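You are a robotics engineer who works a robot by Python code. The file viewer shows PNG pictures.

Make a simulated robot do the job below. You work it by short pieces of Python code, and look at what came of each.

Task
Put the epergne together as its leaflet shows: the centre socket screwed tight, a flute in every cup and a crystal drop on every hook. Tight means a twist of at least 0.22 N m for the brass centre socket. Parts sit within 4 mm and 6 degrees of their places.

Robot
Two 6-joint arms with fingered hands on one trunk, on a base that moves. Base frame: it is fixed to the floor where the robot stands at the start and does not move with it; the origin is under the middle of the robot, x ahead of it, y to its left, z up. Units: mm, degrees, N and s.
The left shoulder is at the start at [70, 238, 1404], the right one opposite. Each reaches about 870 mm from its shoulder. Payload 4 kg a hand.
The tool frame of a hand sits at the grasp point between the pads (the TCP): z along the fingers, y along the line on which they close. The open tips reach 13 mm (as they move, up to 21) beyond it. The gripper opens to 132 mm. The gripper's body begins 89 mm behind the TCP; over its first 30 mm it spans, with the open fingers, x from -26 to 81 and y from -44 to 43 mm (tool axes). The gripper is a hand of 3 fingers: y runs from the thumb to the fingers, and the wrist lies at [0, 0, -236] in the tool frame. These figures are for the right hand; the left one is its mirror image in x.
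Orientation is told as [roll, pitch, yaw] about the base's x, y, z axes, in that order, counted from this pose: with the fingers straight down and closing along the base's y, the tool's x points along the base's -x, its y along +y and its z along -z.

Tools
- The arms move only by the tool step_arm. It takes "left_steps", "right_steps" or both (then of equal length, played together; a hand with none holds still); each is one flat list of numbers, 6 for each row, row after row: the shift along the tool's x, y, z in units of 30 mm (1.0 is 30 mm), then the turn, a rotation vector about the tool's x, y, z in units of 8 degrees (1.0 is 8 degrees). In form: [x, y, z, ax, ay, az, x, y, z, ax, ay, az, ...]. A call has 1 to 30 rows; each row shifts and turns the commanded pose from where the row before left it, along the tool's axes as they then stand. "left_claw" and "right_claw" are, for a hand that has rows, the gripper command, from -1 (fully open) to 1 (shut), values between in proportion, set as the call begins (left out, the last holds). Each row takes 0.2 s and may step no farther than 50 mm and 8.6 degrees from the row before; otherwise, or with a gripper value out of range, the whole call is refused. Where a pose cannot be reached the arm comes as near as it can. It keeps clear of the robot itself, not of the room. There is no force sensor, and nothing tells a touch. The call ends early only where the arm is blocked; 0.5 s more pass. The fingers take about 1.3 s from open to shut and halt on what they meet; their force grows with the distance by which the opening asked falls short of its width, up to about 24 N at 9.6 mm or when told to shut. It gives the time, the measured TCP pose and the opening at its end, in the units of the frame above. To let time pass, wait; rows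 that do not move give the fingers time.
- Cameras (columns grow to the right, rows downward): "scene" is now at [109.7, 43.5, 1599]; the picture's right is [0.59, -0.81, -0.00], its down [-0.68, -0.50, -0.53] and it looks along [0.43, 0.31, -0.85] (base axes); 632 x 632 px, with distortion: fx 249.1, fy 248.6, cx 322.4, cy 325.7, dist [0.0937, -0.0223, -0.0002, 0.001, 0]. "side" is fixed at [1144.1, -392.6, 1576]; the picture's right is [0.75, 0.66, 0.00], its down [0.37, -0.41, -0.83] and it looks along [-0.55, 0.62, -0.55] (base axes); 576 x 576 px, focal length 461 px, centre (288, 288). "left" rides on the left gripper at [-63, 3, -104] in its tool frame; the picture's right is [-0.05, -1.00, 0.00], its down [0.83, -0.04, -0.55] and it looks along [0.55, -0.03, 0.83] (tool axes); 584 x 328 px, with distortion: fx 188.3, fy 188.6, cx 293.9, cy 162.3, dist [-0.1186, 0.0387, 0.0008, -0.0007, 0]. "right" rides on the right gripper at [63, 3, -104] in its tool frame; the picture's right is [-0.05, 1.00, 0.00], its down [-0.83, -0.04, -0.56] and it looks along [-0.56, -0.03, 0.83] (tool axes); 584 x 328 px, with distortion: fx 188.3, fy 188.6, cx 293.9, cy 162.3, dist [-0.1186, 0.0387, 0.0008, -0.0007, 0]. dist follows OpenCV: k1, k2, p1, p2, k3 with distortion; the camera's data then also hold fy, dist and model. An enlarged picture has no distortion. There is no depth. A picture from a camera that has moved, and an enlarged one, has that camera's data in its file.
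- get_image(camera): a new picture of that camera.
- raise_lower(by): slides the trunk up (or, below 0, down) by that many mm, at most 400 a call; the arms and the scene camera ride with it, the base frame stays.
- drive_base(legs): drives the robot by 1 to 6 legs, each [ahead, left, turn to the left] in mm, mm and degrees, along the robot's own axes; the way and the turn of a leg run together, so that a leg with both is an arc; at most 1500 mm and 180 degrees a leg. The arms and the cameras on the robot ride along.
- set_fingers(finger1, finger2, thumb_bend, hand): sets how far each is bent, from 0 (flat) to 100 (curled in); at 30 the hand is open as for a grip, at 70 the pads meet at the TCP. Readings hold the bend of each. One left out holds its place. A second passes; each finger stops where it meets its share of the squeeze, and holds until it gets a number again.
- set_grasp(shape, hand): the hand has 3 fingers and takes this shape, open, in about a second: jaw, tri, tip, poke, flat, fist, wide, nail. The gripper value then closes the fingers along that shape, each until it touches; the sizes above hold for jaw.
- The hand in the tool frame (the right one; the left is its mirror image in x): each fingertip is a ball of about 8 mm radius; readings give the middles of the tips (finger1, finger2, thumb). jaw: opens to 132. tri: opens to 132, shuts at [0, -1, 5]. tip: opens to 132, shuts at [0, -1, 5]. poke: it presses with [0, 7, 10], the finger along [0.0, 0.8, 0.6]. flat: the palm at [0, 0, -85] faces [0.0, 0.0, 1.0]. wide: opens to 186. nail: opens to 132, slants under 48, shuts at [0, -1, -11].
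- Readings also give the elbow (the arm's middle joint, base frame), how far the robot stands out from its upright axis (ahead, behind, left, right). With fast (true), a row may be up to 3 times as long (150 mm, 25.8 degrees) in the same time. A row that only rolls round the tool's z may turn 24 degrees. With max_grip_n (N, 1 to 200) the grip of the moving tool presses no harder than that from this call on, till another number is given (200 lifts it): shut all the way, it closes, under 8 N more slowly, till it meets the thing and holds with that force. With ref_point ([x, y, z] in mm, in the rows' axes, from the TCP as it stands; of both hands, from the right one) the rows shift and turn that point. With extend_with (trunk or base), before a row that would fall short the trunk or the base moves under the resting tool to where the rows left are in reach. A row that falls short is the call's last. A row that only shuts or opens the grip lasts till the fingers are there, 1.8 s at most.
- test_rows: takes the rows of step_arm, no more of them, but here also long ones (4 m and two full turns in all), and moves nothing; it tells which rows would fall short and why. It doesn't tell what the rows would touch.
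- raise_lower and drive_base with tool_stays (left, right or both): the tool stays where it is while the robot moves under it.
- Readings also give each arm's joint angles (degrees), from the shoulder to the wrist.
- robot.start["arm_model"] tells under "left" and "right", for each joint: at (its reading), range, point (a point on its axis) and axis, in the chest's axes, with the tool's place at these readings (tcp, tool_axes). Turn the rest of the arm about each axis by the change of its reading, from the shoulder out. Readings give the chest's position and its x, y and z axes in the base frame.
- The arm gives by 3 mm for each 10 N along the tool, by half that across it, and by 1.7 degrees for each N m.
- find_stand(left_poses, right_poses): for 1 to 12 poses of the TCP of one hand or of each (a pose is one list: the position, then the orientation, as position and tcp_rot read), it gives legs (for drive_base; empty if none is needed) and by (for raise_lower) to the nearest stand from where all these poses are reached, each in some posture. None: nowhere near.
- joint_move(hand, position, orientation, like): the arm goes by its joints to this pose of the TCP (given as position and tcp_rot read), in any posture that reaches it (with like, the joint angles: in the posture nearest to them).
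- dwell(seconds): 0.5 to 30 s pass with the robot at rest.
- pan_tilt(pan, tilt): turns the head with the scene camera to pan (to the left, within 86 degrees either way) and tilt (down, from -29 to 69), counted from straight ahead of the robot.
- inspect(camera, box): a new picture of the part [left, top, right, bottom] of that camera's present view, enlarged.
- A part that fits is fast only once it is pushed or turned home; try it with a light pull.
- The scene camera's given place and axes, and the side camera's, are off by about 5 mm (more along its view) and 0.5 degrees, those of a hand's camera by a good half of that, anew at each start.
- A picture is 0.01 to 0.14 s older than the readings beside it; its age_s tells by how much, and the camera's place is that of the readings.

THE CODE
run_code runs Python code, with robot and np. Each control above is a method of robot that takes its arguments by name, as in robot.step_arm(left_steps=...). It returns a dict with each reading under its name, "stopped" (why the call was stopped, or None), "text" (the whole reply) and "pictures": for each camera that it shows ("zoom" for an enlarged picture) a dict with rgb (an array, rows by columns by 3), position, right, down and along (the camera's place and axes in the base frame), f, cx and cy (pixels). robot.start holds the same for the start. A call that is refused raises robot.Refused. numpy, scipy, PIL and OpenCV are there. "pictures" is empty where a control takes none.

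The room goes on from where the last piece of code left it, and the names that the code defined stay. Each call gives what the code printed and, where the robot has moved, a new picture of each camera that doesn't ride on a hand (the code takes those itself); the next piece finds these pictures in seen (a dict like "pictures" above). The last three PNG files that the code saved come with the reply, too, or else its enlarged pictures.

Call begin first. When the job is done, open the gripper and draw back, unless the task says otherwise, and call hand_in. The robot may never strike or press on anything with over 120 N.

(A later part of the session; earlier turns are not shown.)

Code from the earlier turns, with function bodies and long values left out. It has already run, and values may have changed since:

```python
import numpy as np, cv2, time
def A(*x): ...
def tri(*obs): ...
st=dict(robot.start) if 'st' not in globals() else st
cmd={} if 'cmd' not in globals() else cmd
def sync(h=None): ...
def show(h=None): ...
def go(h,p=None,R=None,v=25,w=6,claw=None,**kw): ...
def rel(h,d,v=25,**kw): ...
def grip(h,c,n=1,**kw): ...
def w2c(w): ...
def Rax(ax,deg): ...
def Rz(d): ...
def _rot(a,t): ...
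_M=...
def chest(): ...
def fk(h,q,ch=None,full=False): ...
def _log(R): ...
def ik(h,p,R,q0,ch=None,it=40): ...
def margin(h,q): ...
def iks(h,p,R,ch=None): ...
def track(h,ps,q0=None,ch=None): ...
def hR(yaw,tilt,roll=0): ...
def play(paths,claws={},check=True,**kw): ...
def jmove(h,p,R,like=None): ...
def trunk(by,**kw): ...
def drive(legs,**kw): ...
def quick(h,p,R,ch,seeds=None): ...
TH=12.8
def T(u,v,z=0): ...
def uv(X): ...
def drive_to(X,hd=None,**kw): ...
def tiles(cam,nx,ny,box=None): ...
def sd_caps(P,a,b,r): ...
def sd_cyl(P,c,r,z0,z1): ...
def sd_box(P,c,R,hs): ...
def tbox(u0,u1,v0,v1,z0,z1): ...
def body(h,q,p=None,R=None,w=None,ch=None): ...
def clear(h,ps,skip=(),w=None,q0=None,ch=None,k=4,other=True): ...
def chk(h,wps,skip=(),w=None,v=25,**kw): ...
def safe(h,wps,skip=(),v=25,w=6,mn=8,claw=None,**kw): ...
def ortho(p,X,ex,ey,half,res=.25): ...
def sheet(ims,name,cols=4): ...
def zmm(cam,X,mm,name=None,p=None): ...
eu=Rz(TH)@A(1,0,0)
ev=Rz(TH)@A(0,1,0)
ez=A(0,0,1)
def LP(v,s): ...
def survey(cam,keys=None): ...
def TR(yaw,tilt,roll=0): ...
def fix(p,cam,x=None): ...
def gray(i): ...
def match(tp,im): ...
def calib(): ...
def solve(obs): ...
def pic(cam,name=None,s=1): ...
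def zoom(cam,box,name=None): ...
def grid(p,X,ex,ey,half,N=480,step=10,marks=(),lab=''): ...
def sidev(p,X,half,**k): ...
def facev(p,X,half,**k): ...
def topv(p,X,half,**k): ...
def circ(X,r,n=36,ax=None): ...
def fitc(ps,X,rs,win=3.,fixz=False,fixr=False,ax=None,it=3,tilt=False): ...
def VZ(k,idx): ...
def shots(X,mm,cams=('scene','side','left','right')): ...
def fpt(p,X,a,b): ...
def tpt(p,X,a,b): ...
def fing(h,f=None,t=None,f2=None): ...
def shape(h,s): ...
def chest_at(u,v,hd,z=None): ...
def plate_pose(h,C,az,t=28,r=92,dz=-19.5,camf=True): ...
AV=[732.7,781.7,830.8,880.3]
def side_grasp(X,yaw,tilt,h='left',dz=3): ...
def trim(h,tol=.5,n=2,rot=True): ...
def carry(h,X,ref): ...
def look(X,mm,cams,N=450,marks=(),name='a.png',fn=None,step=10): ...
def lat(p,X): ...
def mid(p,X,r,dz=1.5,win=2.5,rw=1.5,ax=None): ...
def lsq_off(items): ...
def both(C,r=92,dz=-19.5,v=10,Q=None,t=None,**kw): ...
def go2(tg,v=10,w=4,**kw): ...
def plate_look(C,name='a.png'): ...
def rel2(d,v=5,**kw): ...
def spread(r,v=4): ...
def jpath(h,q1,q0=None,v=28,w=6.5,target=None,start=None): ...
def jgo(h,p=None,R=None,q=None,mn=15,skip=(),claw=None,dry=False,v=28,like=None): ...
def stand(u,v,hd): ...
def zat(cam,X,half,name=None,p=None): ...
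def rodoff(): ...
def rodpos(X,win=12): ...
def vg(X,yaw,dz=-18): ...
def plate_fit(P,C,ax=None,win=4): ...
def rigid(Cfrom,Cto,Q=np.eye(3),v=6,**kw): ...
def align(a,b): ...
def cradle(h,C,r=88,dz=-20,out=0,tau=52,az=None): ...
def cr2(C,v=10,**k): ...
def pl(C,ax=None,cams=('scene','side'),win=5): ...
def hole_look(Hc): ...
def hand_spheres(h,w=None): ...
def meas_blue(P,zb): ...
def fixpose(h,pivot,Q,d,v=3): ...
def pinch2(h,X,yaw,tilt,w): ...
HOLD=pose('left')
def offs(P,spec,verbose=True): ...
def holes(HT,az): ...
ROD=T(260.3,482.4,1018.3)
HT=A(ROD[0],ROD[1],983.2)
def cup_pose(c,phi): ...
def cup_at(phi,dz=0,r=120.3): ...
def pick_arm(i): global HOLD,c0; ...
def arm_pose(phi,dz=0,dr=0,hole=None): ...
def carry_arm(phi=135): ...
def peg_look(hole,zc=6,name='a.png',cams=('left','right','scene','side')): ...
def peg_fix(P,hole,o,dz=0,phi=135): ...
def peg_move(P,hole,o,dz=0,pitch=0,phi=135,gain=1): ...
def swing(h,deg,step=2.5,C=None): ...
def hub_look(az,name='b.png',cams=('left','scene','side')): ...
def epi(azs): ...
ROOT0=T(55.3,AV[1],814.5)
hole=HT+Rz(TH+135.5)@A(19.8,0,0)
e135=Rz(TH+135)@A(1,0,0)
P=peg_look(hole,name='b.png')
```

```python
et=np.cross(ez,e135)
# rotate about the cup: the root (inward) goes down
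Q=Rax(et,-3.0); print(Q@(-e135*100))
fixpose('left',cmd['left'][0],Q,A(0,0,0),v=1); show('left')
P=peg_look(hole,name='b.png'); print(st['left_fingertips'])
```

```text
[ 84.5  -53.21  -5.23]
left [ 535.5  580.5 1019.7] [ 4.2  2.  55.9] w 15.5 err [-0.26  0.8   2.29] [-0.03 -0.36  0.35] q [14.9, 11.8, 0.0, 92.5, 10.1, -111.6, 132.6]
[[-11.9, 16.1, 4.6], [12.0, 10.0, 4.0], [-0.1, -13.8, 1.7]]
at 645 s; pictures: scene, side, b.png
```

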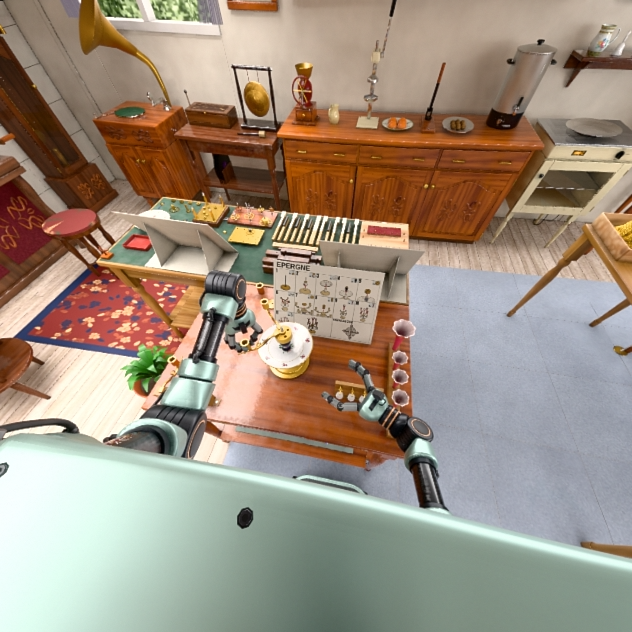

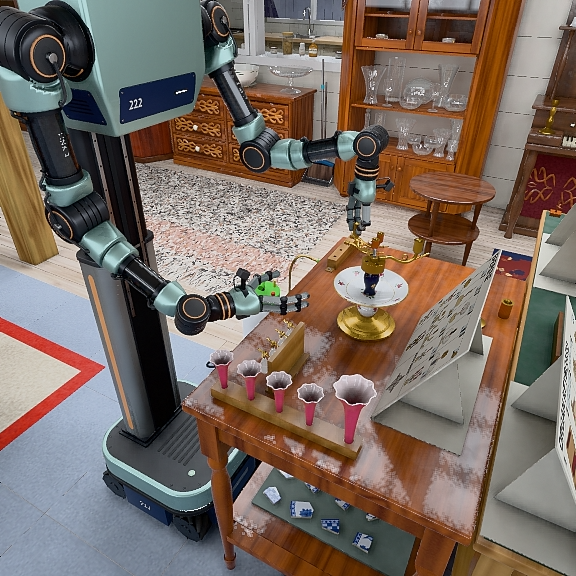

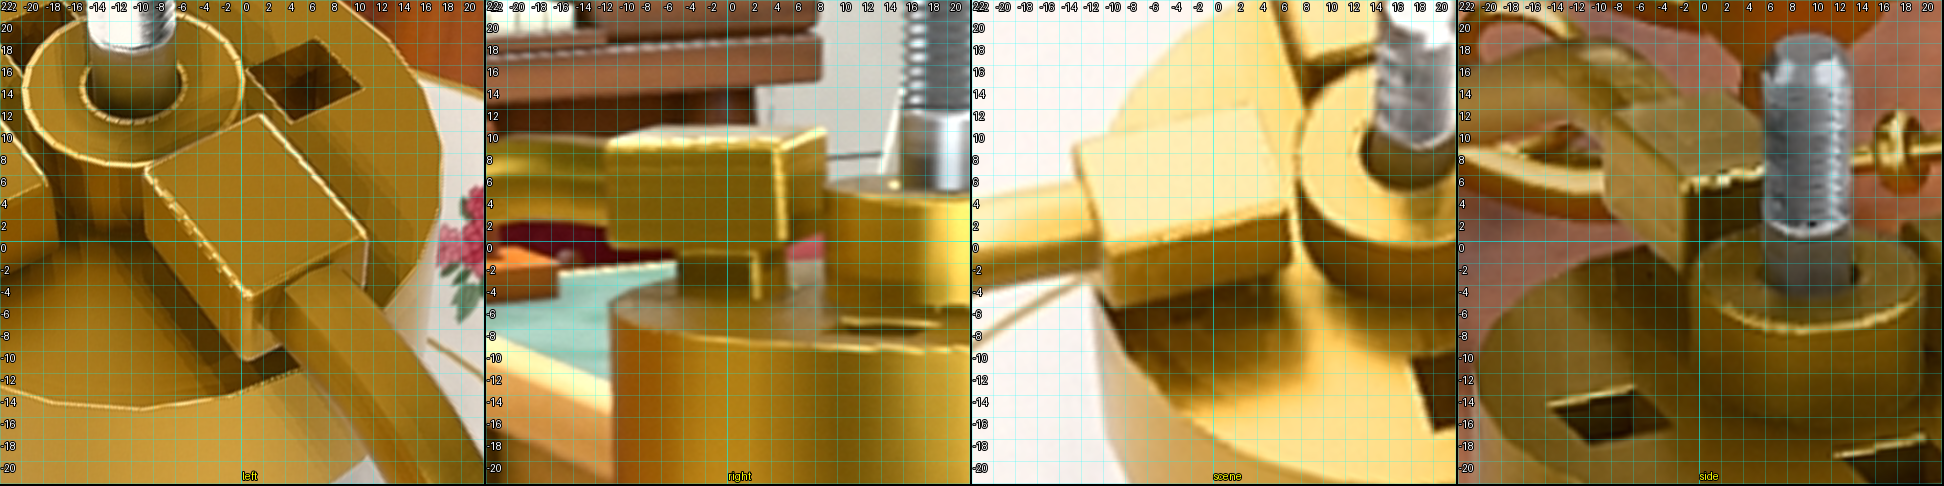

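```python
rel('left',[0,0,5.5],v=1.5); show('left')
P=peg_look(hole,name='b.png'); print(st['left_fingertips'])
```

```text
left [ 536.   579.2 1023.6] [ 4.2  1.9 56. ] w 15.6 err [ 0.24 -0.5   0.69] [ 0.06 -0.42  0.45] q [15.2, 11.9, 0.0, 93.2, 10.2, -112.4, 132.7]
[[-11.9, 16.1, 4.6], [11.5, 8.7, 3.9], [0.6, -15.1, 3.2]]
at 646 s; pictures: scene, side, b.png
```

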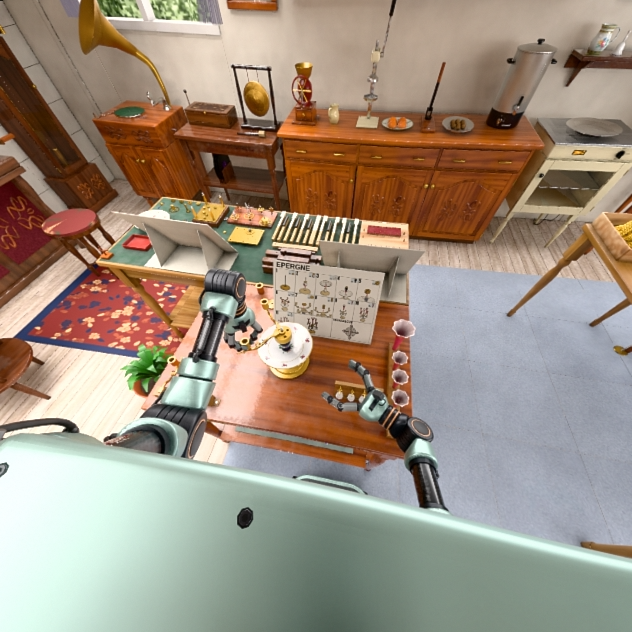

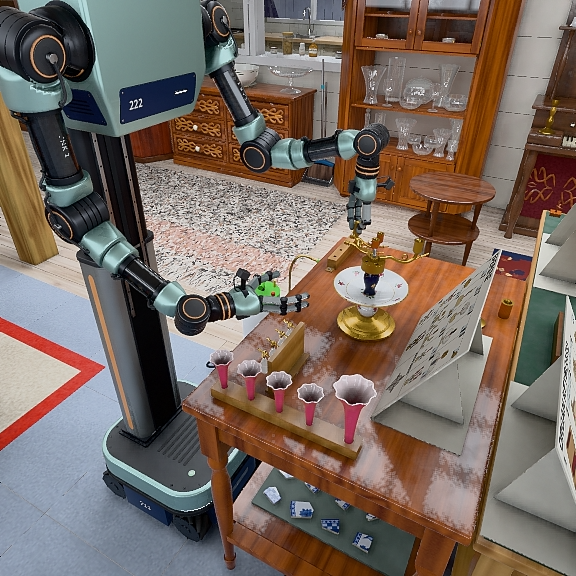

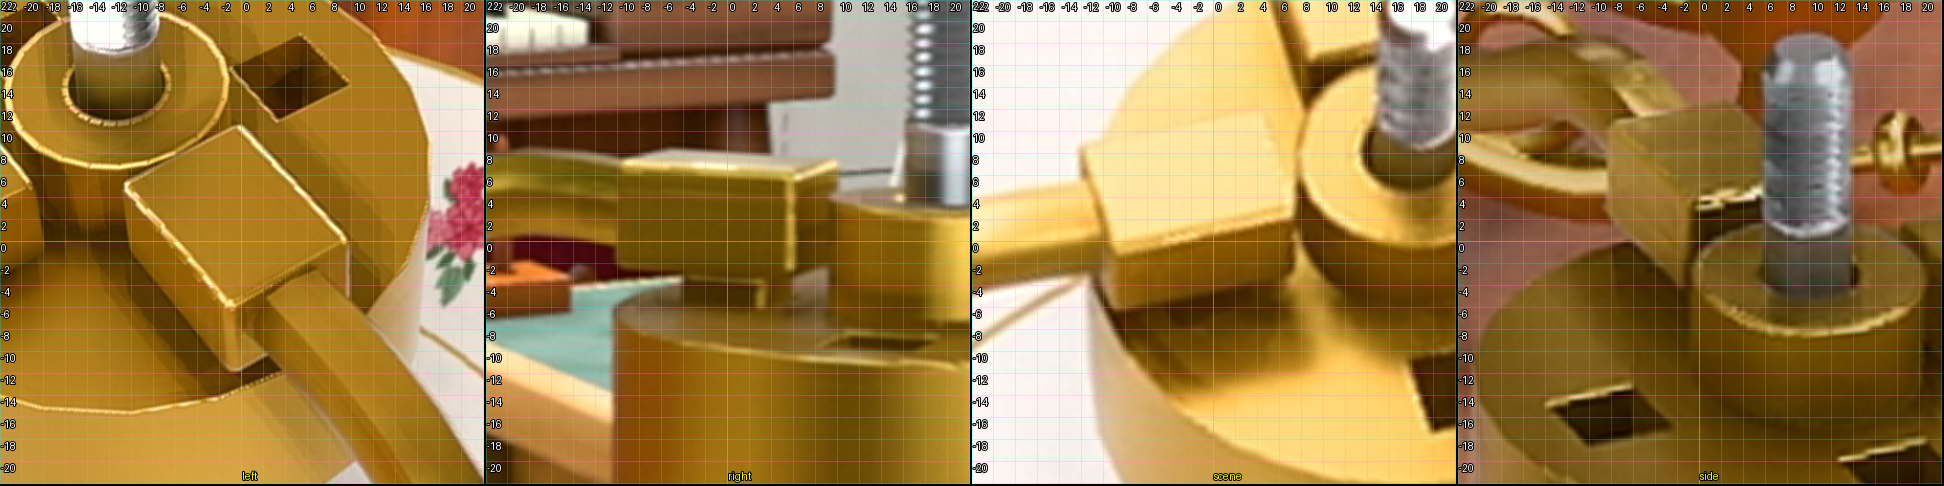

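```python
rel('left',[0,0,-4.5],v=1.5); show('left')
P=peg_look(hole,name='b.png'); print(st['left_fingertips'])
```

```text
left [ 535.3  580.3 1020.3] [ 4.3  2.1 55.9] w 15.5 err [-0.46  0.6   1.89] [-0.05 -0.22  0.34] q [15.1, 11.7, 0.0, 92.5, 10.0, -111.9, 132.6]
[[-11.9, 16.1, 4.6], [11.8, 10.7, 3.7], [-0.4, -14.8, 3.4]]
at 647 s; pictures: scene, side, b.png
```

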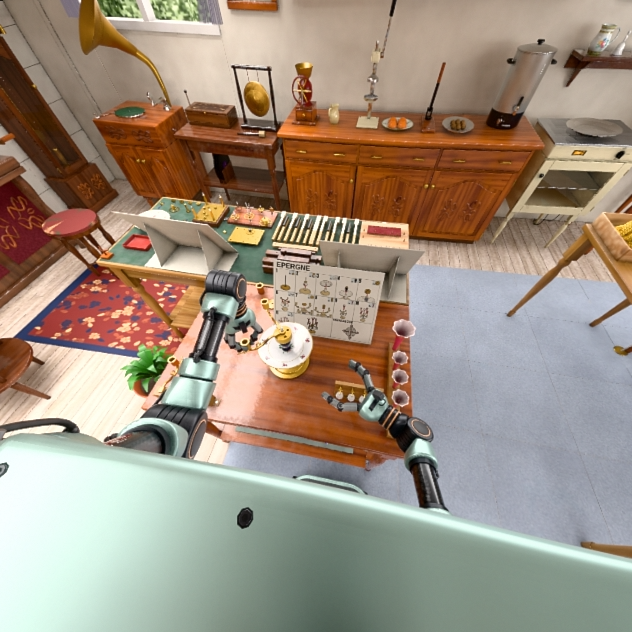

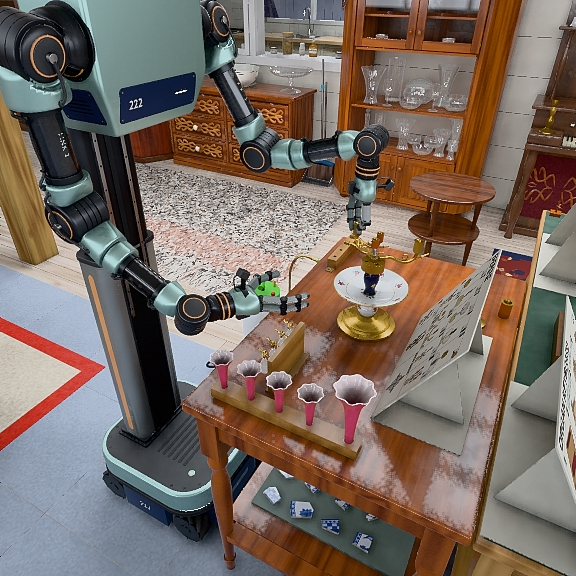

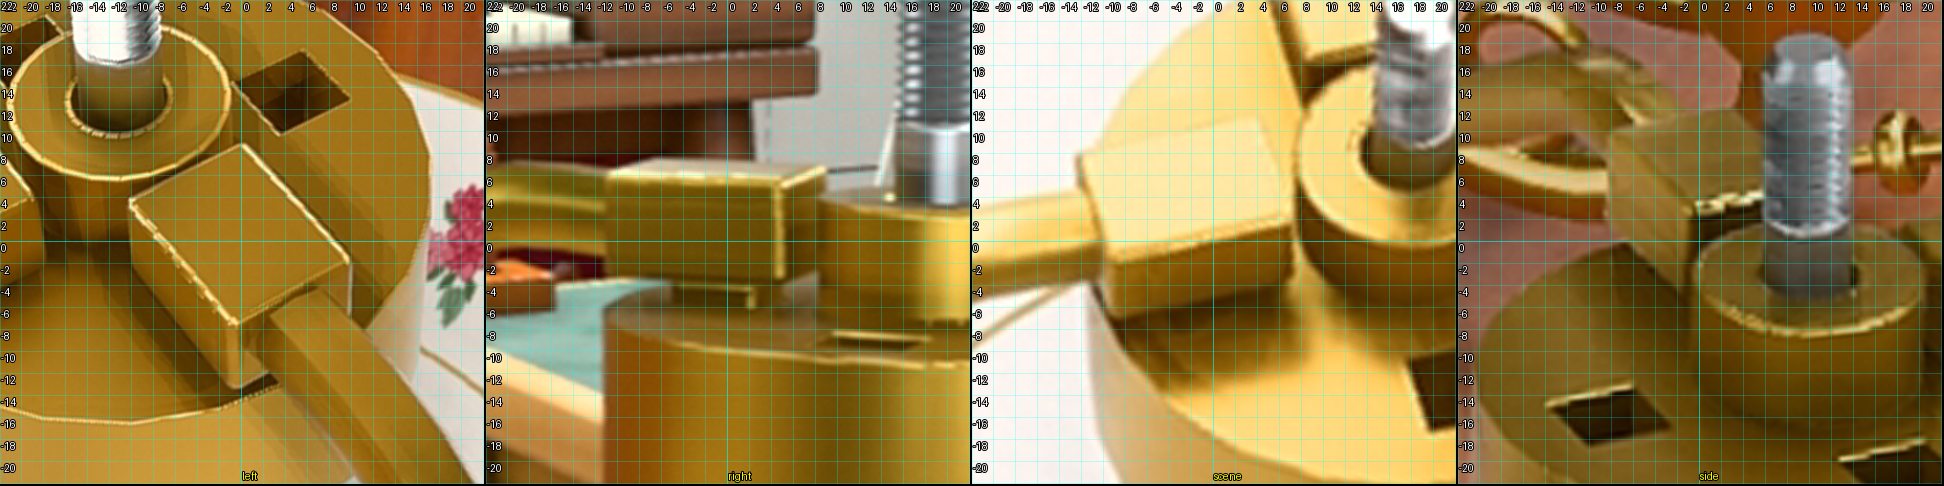

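```python
p0,R0_=cmd['left']; Rb=Rax(et,-2.0)@R0_
ps=[(p0+ez*1.5,Rax(et,-1)@R0_),(p0+ez*3,Rb),(p0+ez*3.5,Rb),(p0+ez*2,Rb),(p0+ez*.5,Rb),(p0-ez*.5,Rb),(p0+ez*1,Rb),(p0+ez*2.5,Rb),(p0+ez*1,Rb),(p0-ez*.5,Rb),(p0-ez*1,Rb)]
play({'left':ps}); show('left')
P=peg_look(hole,name='b.png'); print(st['left_fingertips'])
```

```text
left [ 534.6  580.2 1018.8] [ 6.1  2.2 55.8] w 15.6 err [-1.16  0.5   1.39] [-0.18 -0.38  0.17] q [16.0, 10.6, 0.0, 91.1, 7.4, -112.7, 131.7]
[[-11.9, 16.1, 4.6], [12.3, 8.6, 3.7], [-0.4, -14.8, 3.4]]
at 649 s; pictures: scene, side, b.png
```

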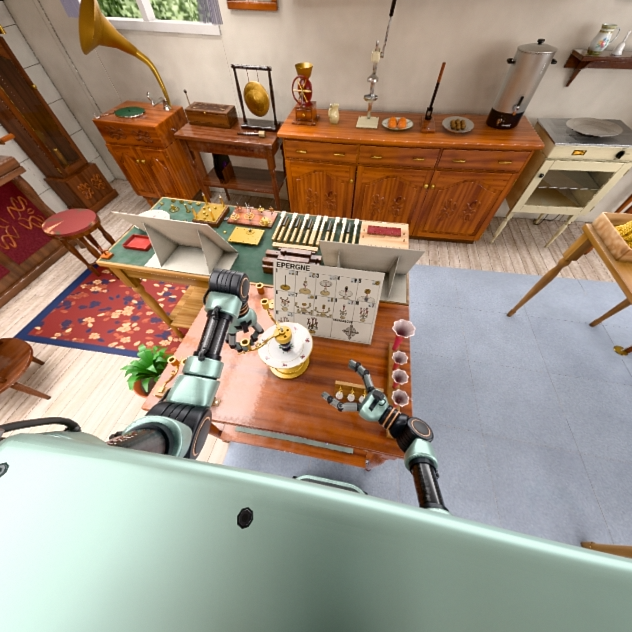

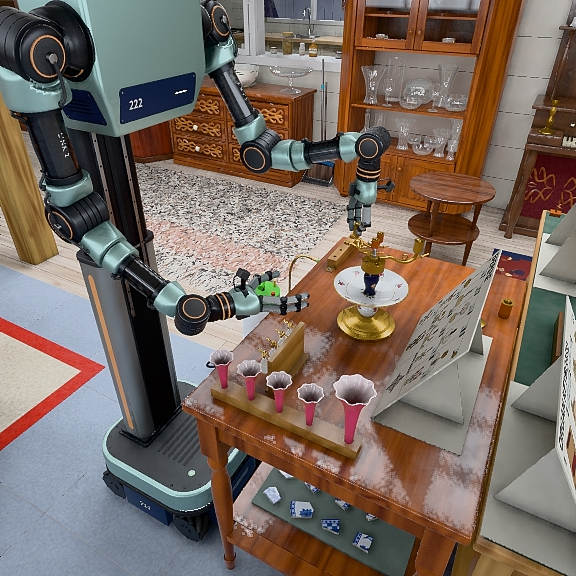

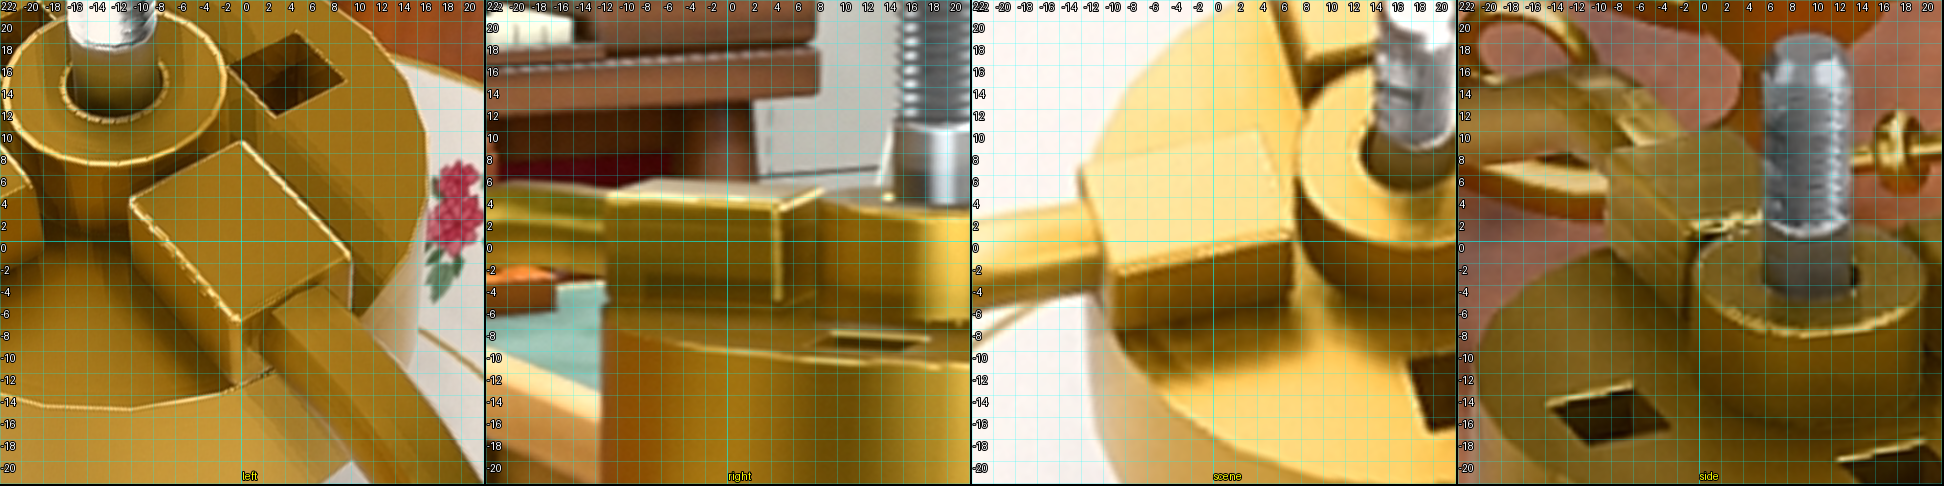

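```python
sync('left'); grip('left',w2c(44),n=3); show('left')
p,R=cup_pose(cup_at(135.5),135.5); go('left',p,R,v=2,w=2); trim('left',n=1); show('left')
def cup_meas(az,cams=('left','scene','side'),name='b.png',X=None):
    X=cup_at(az) if X is None else X; P={c:zmm(c,X,25) for c in cams}; P={c:p for c,p in P.items() if p}
    f=fitc(list(P.values()),X,[13.6,9.4],2.5,fixr=False,it=4); d=f[0]-A(ROD[0],ROD[1],0)
    print('cup r',np.hypot(*d[:2]).round(1),'az',((np.degrees(np.arctan2(d[1],d[0]))-TH)%360).round(1),'z',d[2].round(1),f[1:])
    if name: sheet([facev(p,X,25,N=400,step=5,lab=c,marks=[circ(f[0],f[1][0]),circ(f[0],f[1][1])]) for c,p in P.items()],name,4)
    return f[0]
cx=cup_meas(135.5)
```

```text
left [ 534.2  580.7 1018.7] [ 6.3  2.3 55.8] w 43.2 err [-0.4  0.5 -0.1] [ 0.03  0.22 -0.01] q [16.1, 10.5, 0.0, 91.0, 7.2, -112.8, 131.7]
left [ 534.7  578.  1019.6] [ 0.3 -0.2 58.5] w 43.2 err [0.39 0.76 1.  ] [0.33 0.15 0.2 ] q [11.8, 13.3, 0.0, 96.5, 13.4, -108.1, 136.8]
cup r 121.5 az 134.7 z 1026.2 (array([13.23,  9.46]), np.float64(0.28))
at 653 s; pictures: scene, side, b.png
```

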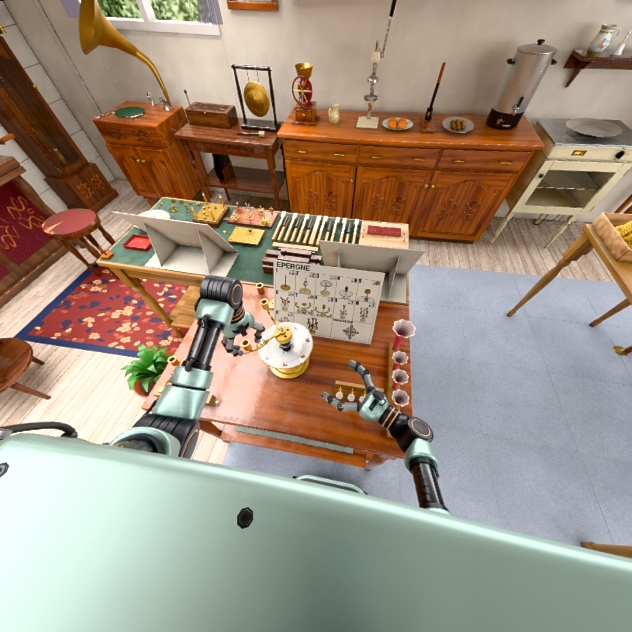

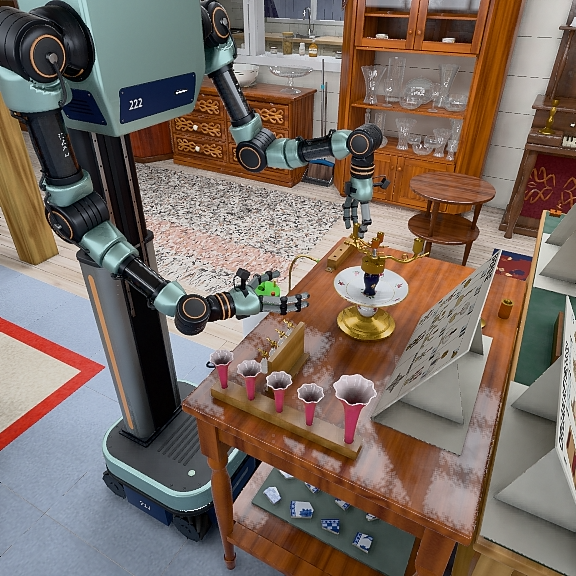

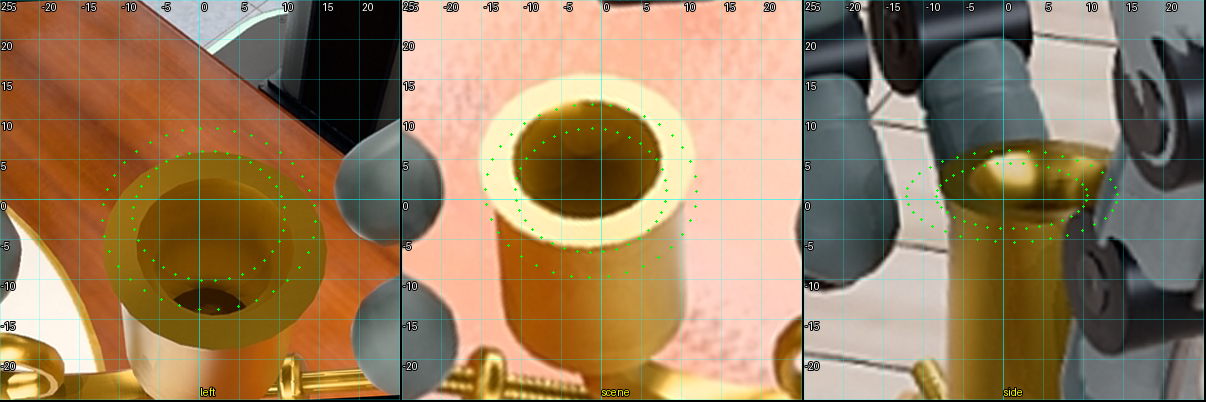

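```python
X=cup_at(135.5); P={c:zmm(c,X,25) for c in ('left','scene','side')}
Xc,e=tri(fpt(P['left'],X,1.8,-6),fpt(P['scene'],X,-1.8,5),fpt(P['side'],X,4.5,2.3)); print(Xc,e)
cx=cup_meas(0,X=Xc)
```

```text
[ 534.47  584.59 1026.63] [0.51 0.41 0.55]
cup r 122.1 az 132.6 z 1026.7 (array([13.44,  9.31]), np.float64(0.69))
at 653 s; pictures: b.png
```

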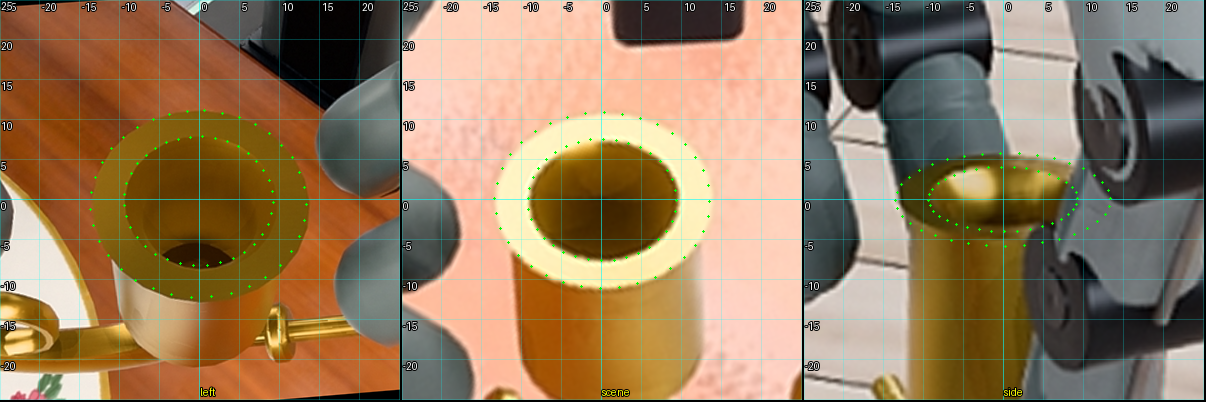

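```python
def turn_hub(cx,az,deg=-90):
    p,R=cup_pose(cx,az); go('left',p,R,v=2,w=2); trim('left',n=1)
    grip('left',1,n=1,max_grip_n=8); grip('left',1,n=2); show('left'); print(st['left_fingertips'])
    swing('left',deg); show('left')
    sync('left'); grip('left',w2c(44),n=3,max_grip_n=200); rel('left',[0,0,36],v=8); show('left')
turn_hub(cx,132.6)
epi([45,315])
P=hub_look(45.5)
```

```text
left [ 536.4  581.7 1020.1] [-0.2  0.5 55.3] w 15.7 err [ 0.24 -1.61  1.36] [-0.53  0.12 -0.1 ] q [12.4, 14.3, 0.0, 95.5, 15.1, -107.9, 133.7]
[[-12.0, 15.9, 5.3], [11.5, 16.2, 4.9], [-1.2, -17.3, 3.5]]
left [ 701.2  612.1 1018.9] [ -0.3   0.  -34.4] w 15.8 err [-1.98 -1.77  0.16] [-0.25  0.17  0.2 ] q [49.0, 7.0, 0.0, 38.6, 4.8, -87.8, 37.1]
left [ 701.3  613.7 1056. ] [ -0.3   0.  -34.4] w 42.9 err [0.1 1.6 1.1] [0. 0. 0.] q [47.9, 7.4, 0.0, 47.2, 5.2, -95.3, 37.5]
at 669 s; pictures: scene, side, b.png
```

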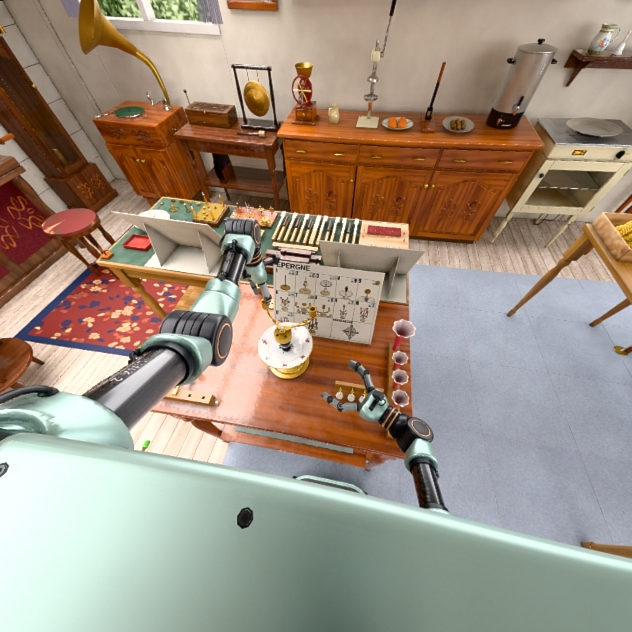

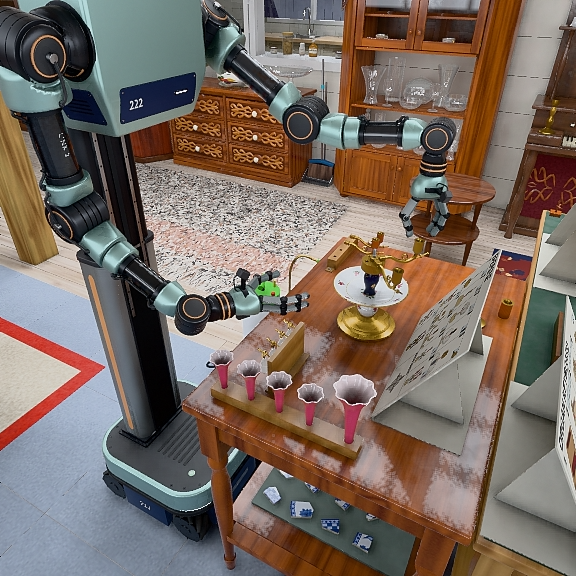

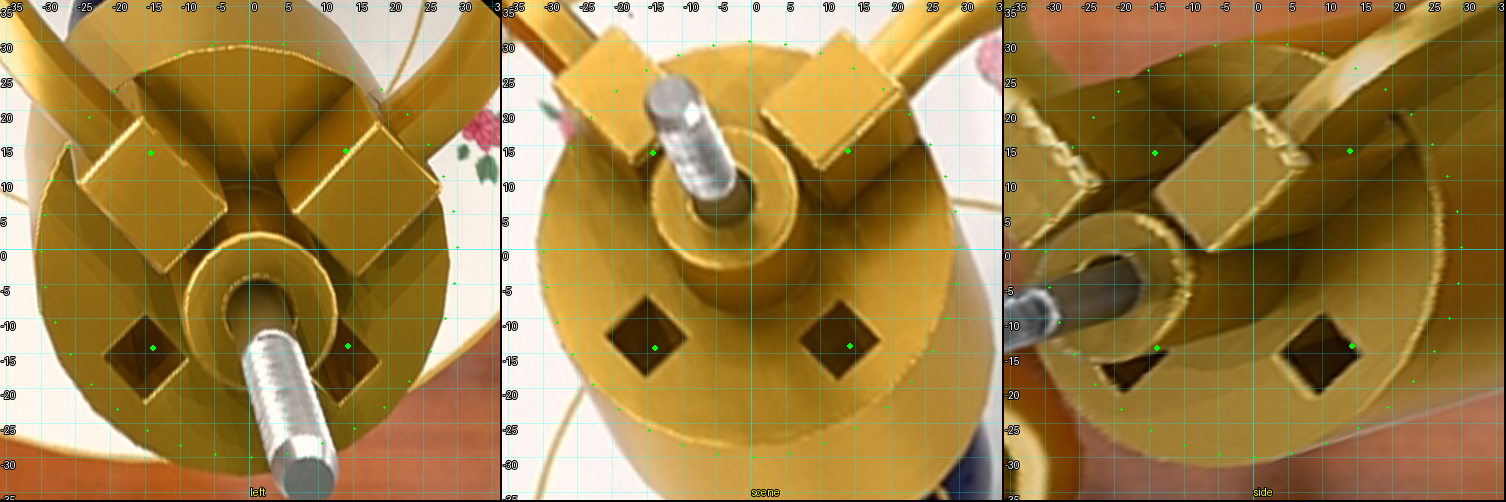

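```python
print(_M['left']['rng'], st['chest position'])
c_,C_=chest()
for dz in (0,-30,-60,-90):
    ch=(c_+ez*dz,C_)
    for nm,(p,R) in [('a2',cup_pose(T(155.7,AV[2],858.2),0)),('a3',cup_pose(T(155.7,AV[3],858.2),0)),('ins',cup_pose(cup_at(135,30),135))]:
        q,e=ik('left',p,R,A(20,25,0,60,20,-80,0 if nm!='ins' else 130),ch,it=80); print(dz,nm,q.round(),round(e,1))
holeT,e=tri(tpt(P['left'],HT,-15,-15.8),tpt(P['scene'],HT,-15.2,-12.5),tpt(P['side'],HT,-18.6,-15)); print(holeT,e,holeT-hole)
holeU,e=tri(tpt(P['left'],HT,13,-16.5),tpt(P['scene'],HT,12.6,-13),tpt(P['side'],HT,9.5,-15.2)); print(holeU,e,holeU-HT)
```

```text
[[ -66.   170. ]
 [  -9.5  147. ]
 [   0.     0. ]
 [   2.   144. ]
 [-164.   164. ]
 [-115.   115. ]
 [-172.   172. ]] [147.9, 168.7, 1485.3]
0 a2 [ 27.  32.   0.  29.  32. -63. -33.] 12.9
0 a3 [ 42.  33.   0.   2.  31. -56. -47.] 62.6
0 ins [  13.   15.    0.  100.   15. -113.  137.] 0.0
-30 a2 [ 28.  34.   0.  30.  32. -67. -32.] 0.0
-30 a3 [ 29.  36.   0.  27.  35. -68. -38.] 32.7
-30 ins [  15.   16.    0.  103.   17. -115.  139.] 13.1
-60 a2 [ 22.  37.   0.  44.  35. -74. -27.] 0.1
-60 a3 [ 45.  37.   0.   6.  30. -60. -44.] 4.0
-60 ins [  17.   16.    0.  106.   19. -115.  140.] 40.3
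-90 a2 [ 19.  39.   0.  53.  38. -79. -23.] 0.0
-90 a3 [ 29.  40.   0.  34.  36. -74. -35.] 0.0
-90 ins [  21.   17.    0.  108.   21. -115.  141.] 68.7
[618.14 526.56 985.3 ] [0.45 0.45 0.03] [0.03 1.07 2.1 ]
[623.8  499.46 985.23] [0.58 0.47 0.19] [-11.16 -15.62   2.03]
at 669 s; pictures: none, as the robot has not moved
```

```python
P=look(HT,60,['right','scene','side'],N=600,name='a.png')
ims=[]
for az in (43,314):
    X=cup_at(az,-3); Pc={c:zmm(c,X,25) for c in ('left','right','scene','side')}
    ims+=[facev(p,X,25,N=400,step=5,lab=f'{c} {az}') for c,p in Pc.items() if p]
    globals()[f'Pc{az}']=Pc
sheet(ims,'b.png',4)
```

```text
at 669 s; pictures: a.png, b.png
```

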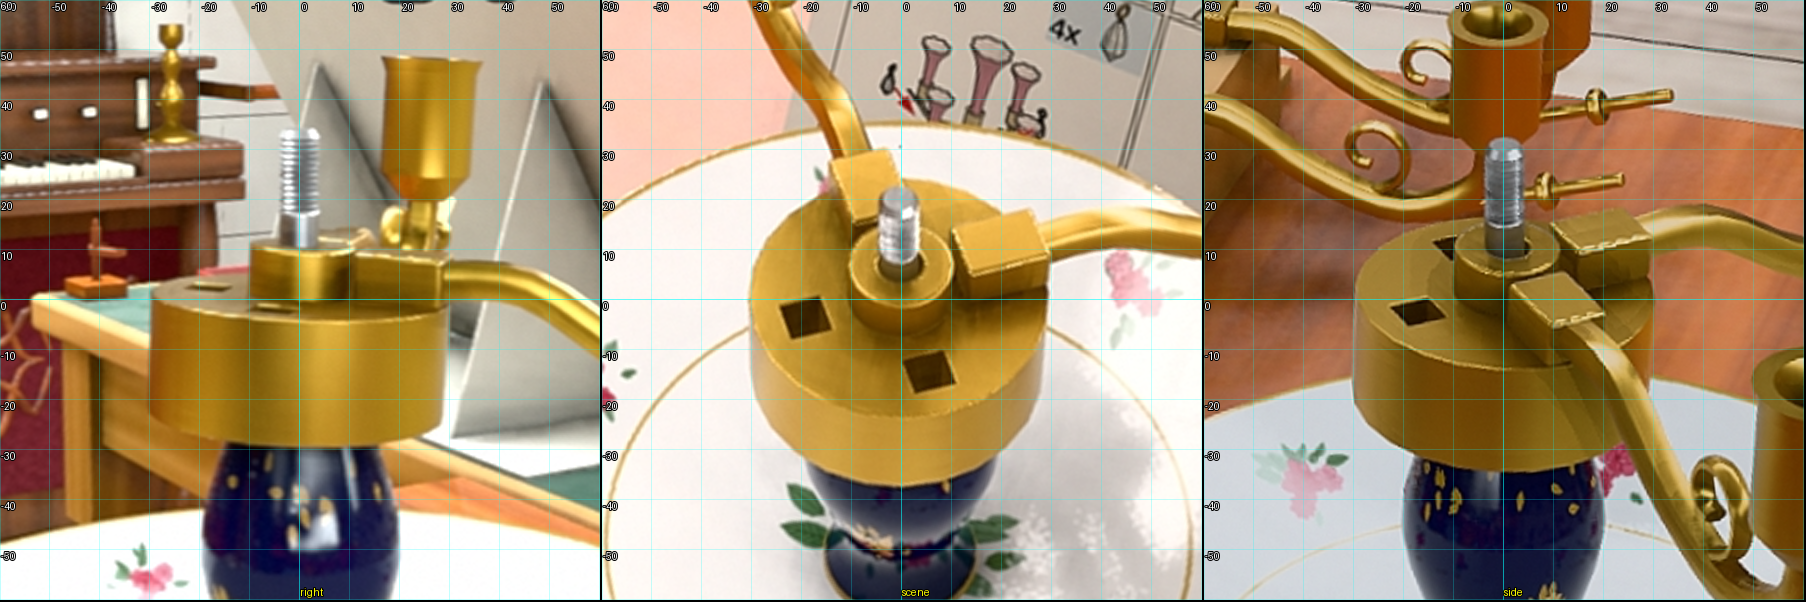

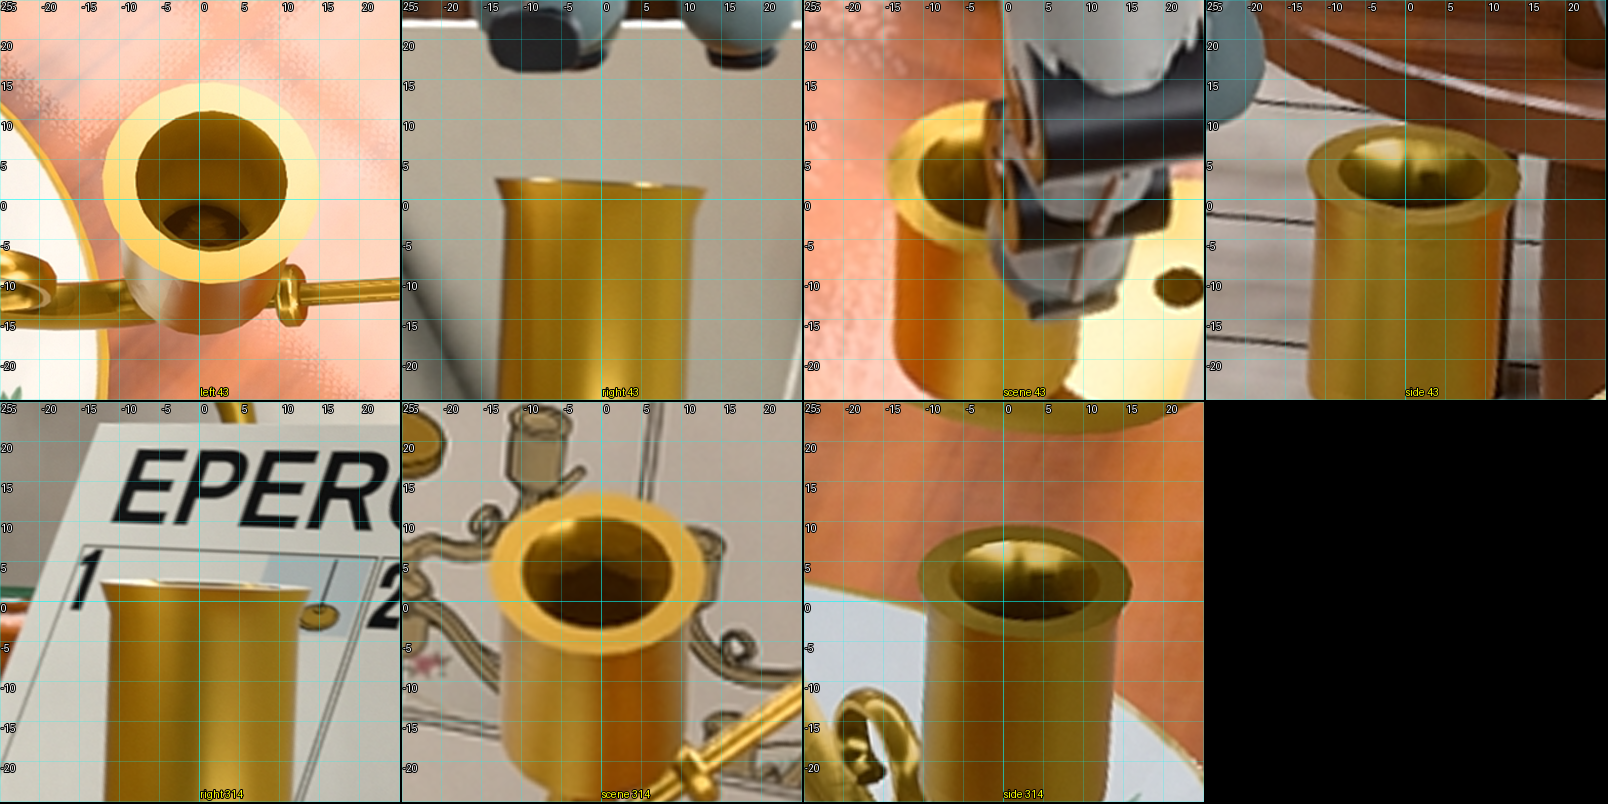

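```python
def to_rack(i,dz):
    global ROOT0
    c0=T(155.7,AV[i],858.2); p,R=cup_pose(c0,0)
    safe('left',[cup_pose(cup_at(60,40,200),45),(T(155.7,AV[i]-30,1000),R)],mn=10)
    pr=cmd['right']; trunk(dz,tool_stays='both'); print(st['chest position']); show()
    ROOT0=T(55.3,AV[i],814.5)
to_rack(2,-60)
pick_arm(2)
P=look(carry('left',ROOT0,HOLD)+eu*50,90,['left','scene','side'],marks=[carry('left',ROOT0,HOLD)])
```

```text
[146.2, 168.7, 1423.9]
left [463.1 803.5 999.6] [ -0.1  -0.1 -77.4] w 42.9 err [0. 0. 0.] [0. 0. 0.] q [12.0, 49.6, 0.0, 80.0, 48.4, -95.4, -8.2]
right [552.8 278.9 984.4] [  -2.1   87.9 -109.4] w 110.2 err [0. 0. 0.] [0. 0. 0.] q [-16.5, -8.2, 0.0, 89.9, 89.1, -60.2, -18.0]
cup seen off [ 0.86 -0.07  0.  ] (array([13.55,  9.42]), np.float64(1.0))
left [454.3 828.3 848.6] [  0.2   0.1 -76.8] w 13.9 err [-0.12 -2.86 -1.6 ] [ 0.14 -0.17  0.4 ] q [20.9, 36.7, 0.0, 45.7, 35.5, -74.3, -25.7]
[[-11.6, 9.6, 4.0], [12.2, 15.3, 4.6], [0.2, -15.6, 3.4]]
left [453.9 830.  858.2] [  0.3   0.1 -76.8] w 14.0 err [-0.52 -1.16 -0.  ] [ 0.16 -0.27  0.4 ] q [19.7, 37.6, 0.0, 48.6, 36.3, -75.8, -24.5]
left [455.7 829.5 885.2] [  0.4   0.  -77. ] w 13.7 err [ 1.28 -1.66 -0.  ] [ 0.09 -0.39  0.2 ] q [17.1, 40.0, 0.0, 55.9, 38.7, -80.0, -21.4]
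[[-11.6, 9.6, 4.0], [12.3, 16.0, 4.4], [0.2, -14.6, 3.0]]
at 687 s; pictures: scene, side, a.png
```

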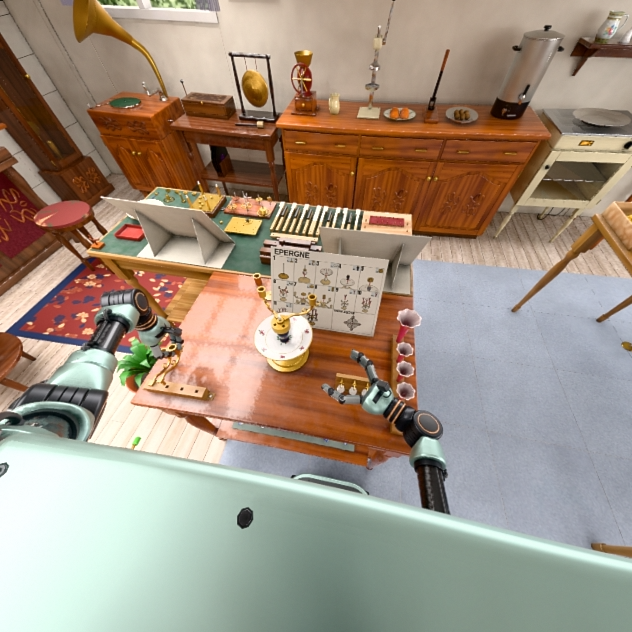

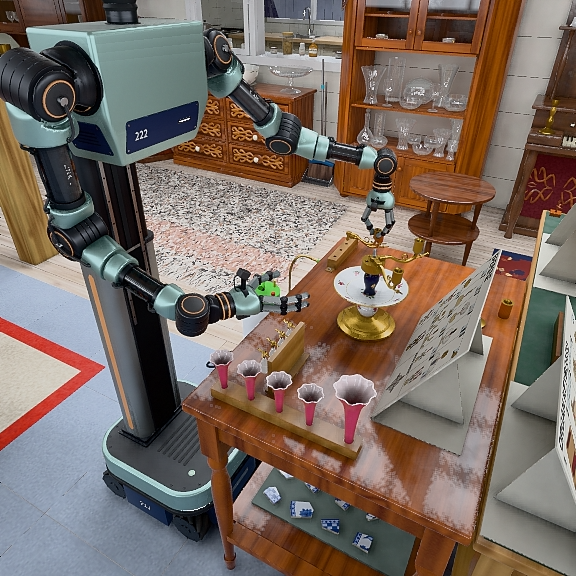

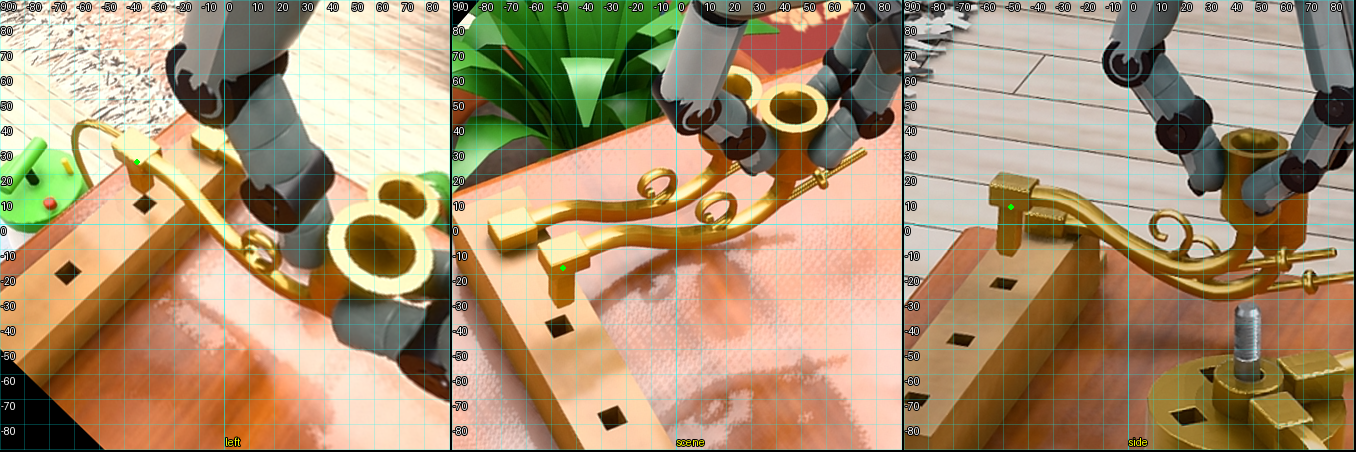

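```python
def arm_pose(phi,dz=0,dr=0,hole=None):
    hole=holeT if hole is None else hole
    Q=Rz(phi); return hole+ez*dz+Rz(TH+phi)@A(dr,0,0)+Q@(HOLD[0]-ROOT0),Q@HOLD[1]
holeT[2]=984.6
p,R=cmd['left']; safe('left',[(p+ez*70,None),(p+ez*110-ev*40,None)],v=15)
trunk(1485-st['chest position'][2],tool_stays='both'); print(st['chest position']); show()
carry_arm(135); hole=holeT
P=peg_look(hole,name='b.png'); print(st['left_fingertips'])
```

```text
[146.3, 169.8, 1484.3]
left [463.7 790.3 995.7] [  0.4   0.  -77. ] w 13.4 err [0. 0. 0.] [0. 0. 0.] q [10.5, 43.2, 0.0, 74.7, 42.3, -88.8, -10.4]
right [553.2 278.9 983.2] [  -0.3   87.8 -107.7] w 110.2 err [0. 0. 0.] [0. 0. 0.] q [-11.2, -6.6, 0.0, 73.3, 97.3, -60.4, -31.2]
left [ 536.6  581.5 1046.3] [ 0.   0.  58.1] w 12.4 err [0.02 0.11 0.6 ] [-0.02 -0.22 -0.1 ] q [13.5, 15.0, 0.0, 99.4, 15.9, -112.5, 137.6]
[[-11.3, 8.9, 3.7], [12.3, 16.0, 4.4], [0.3, -15.1, 4.1]]
at 700 s; pictures: scene, side, b.png
```

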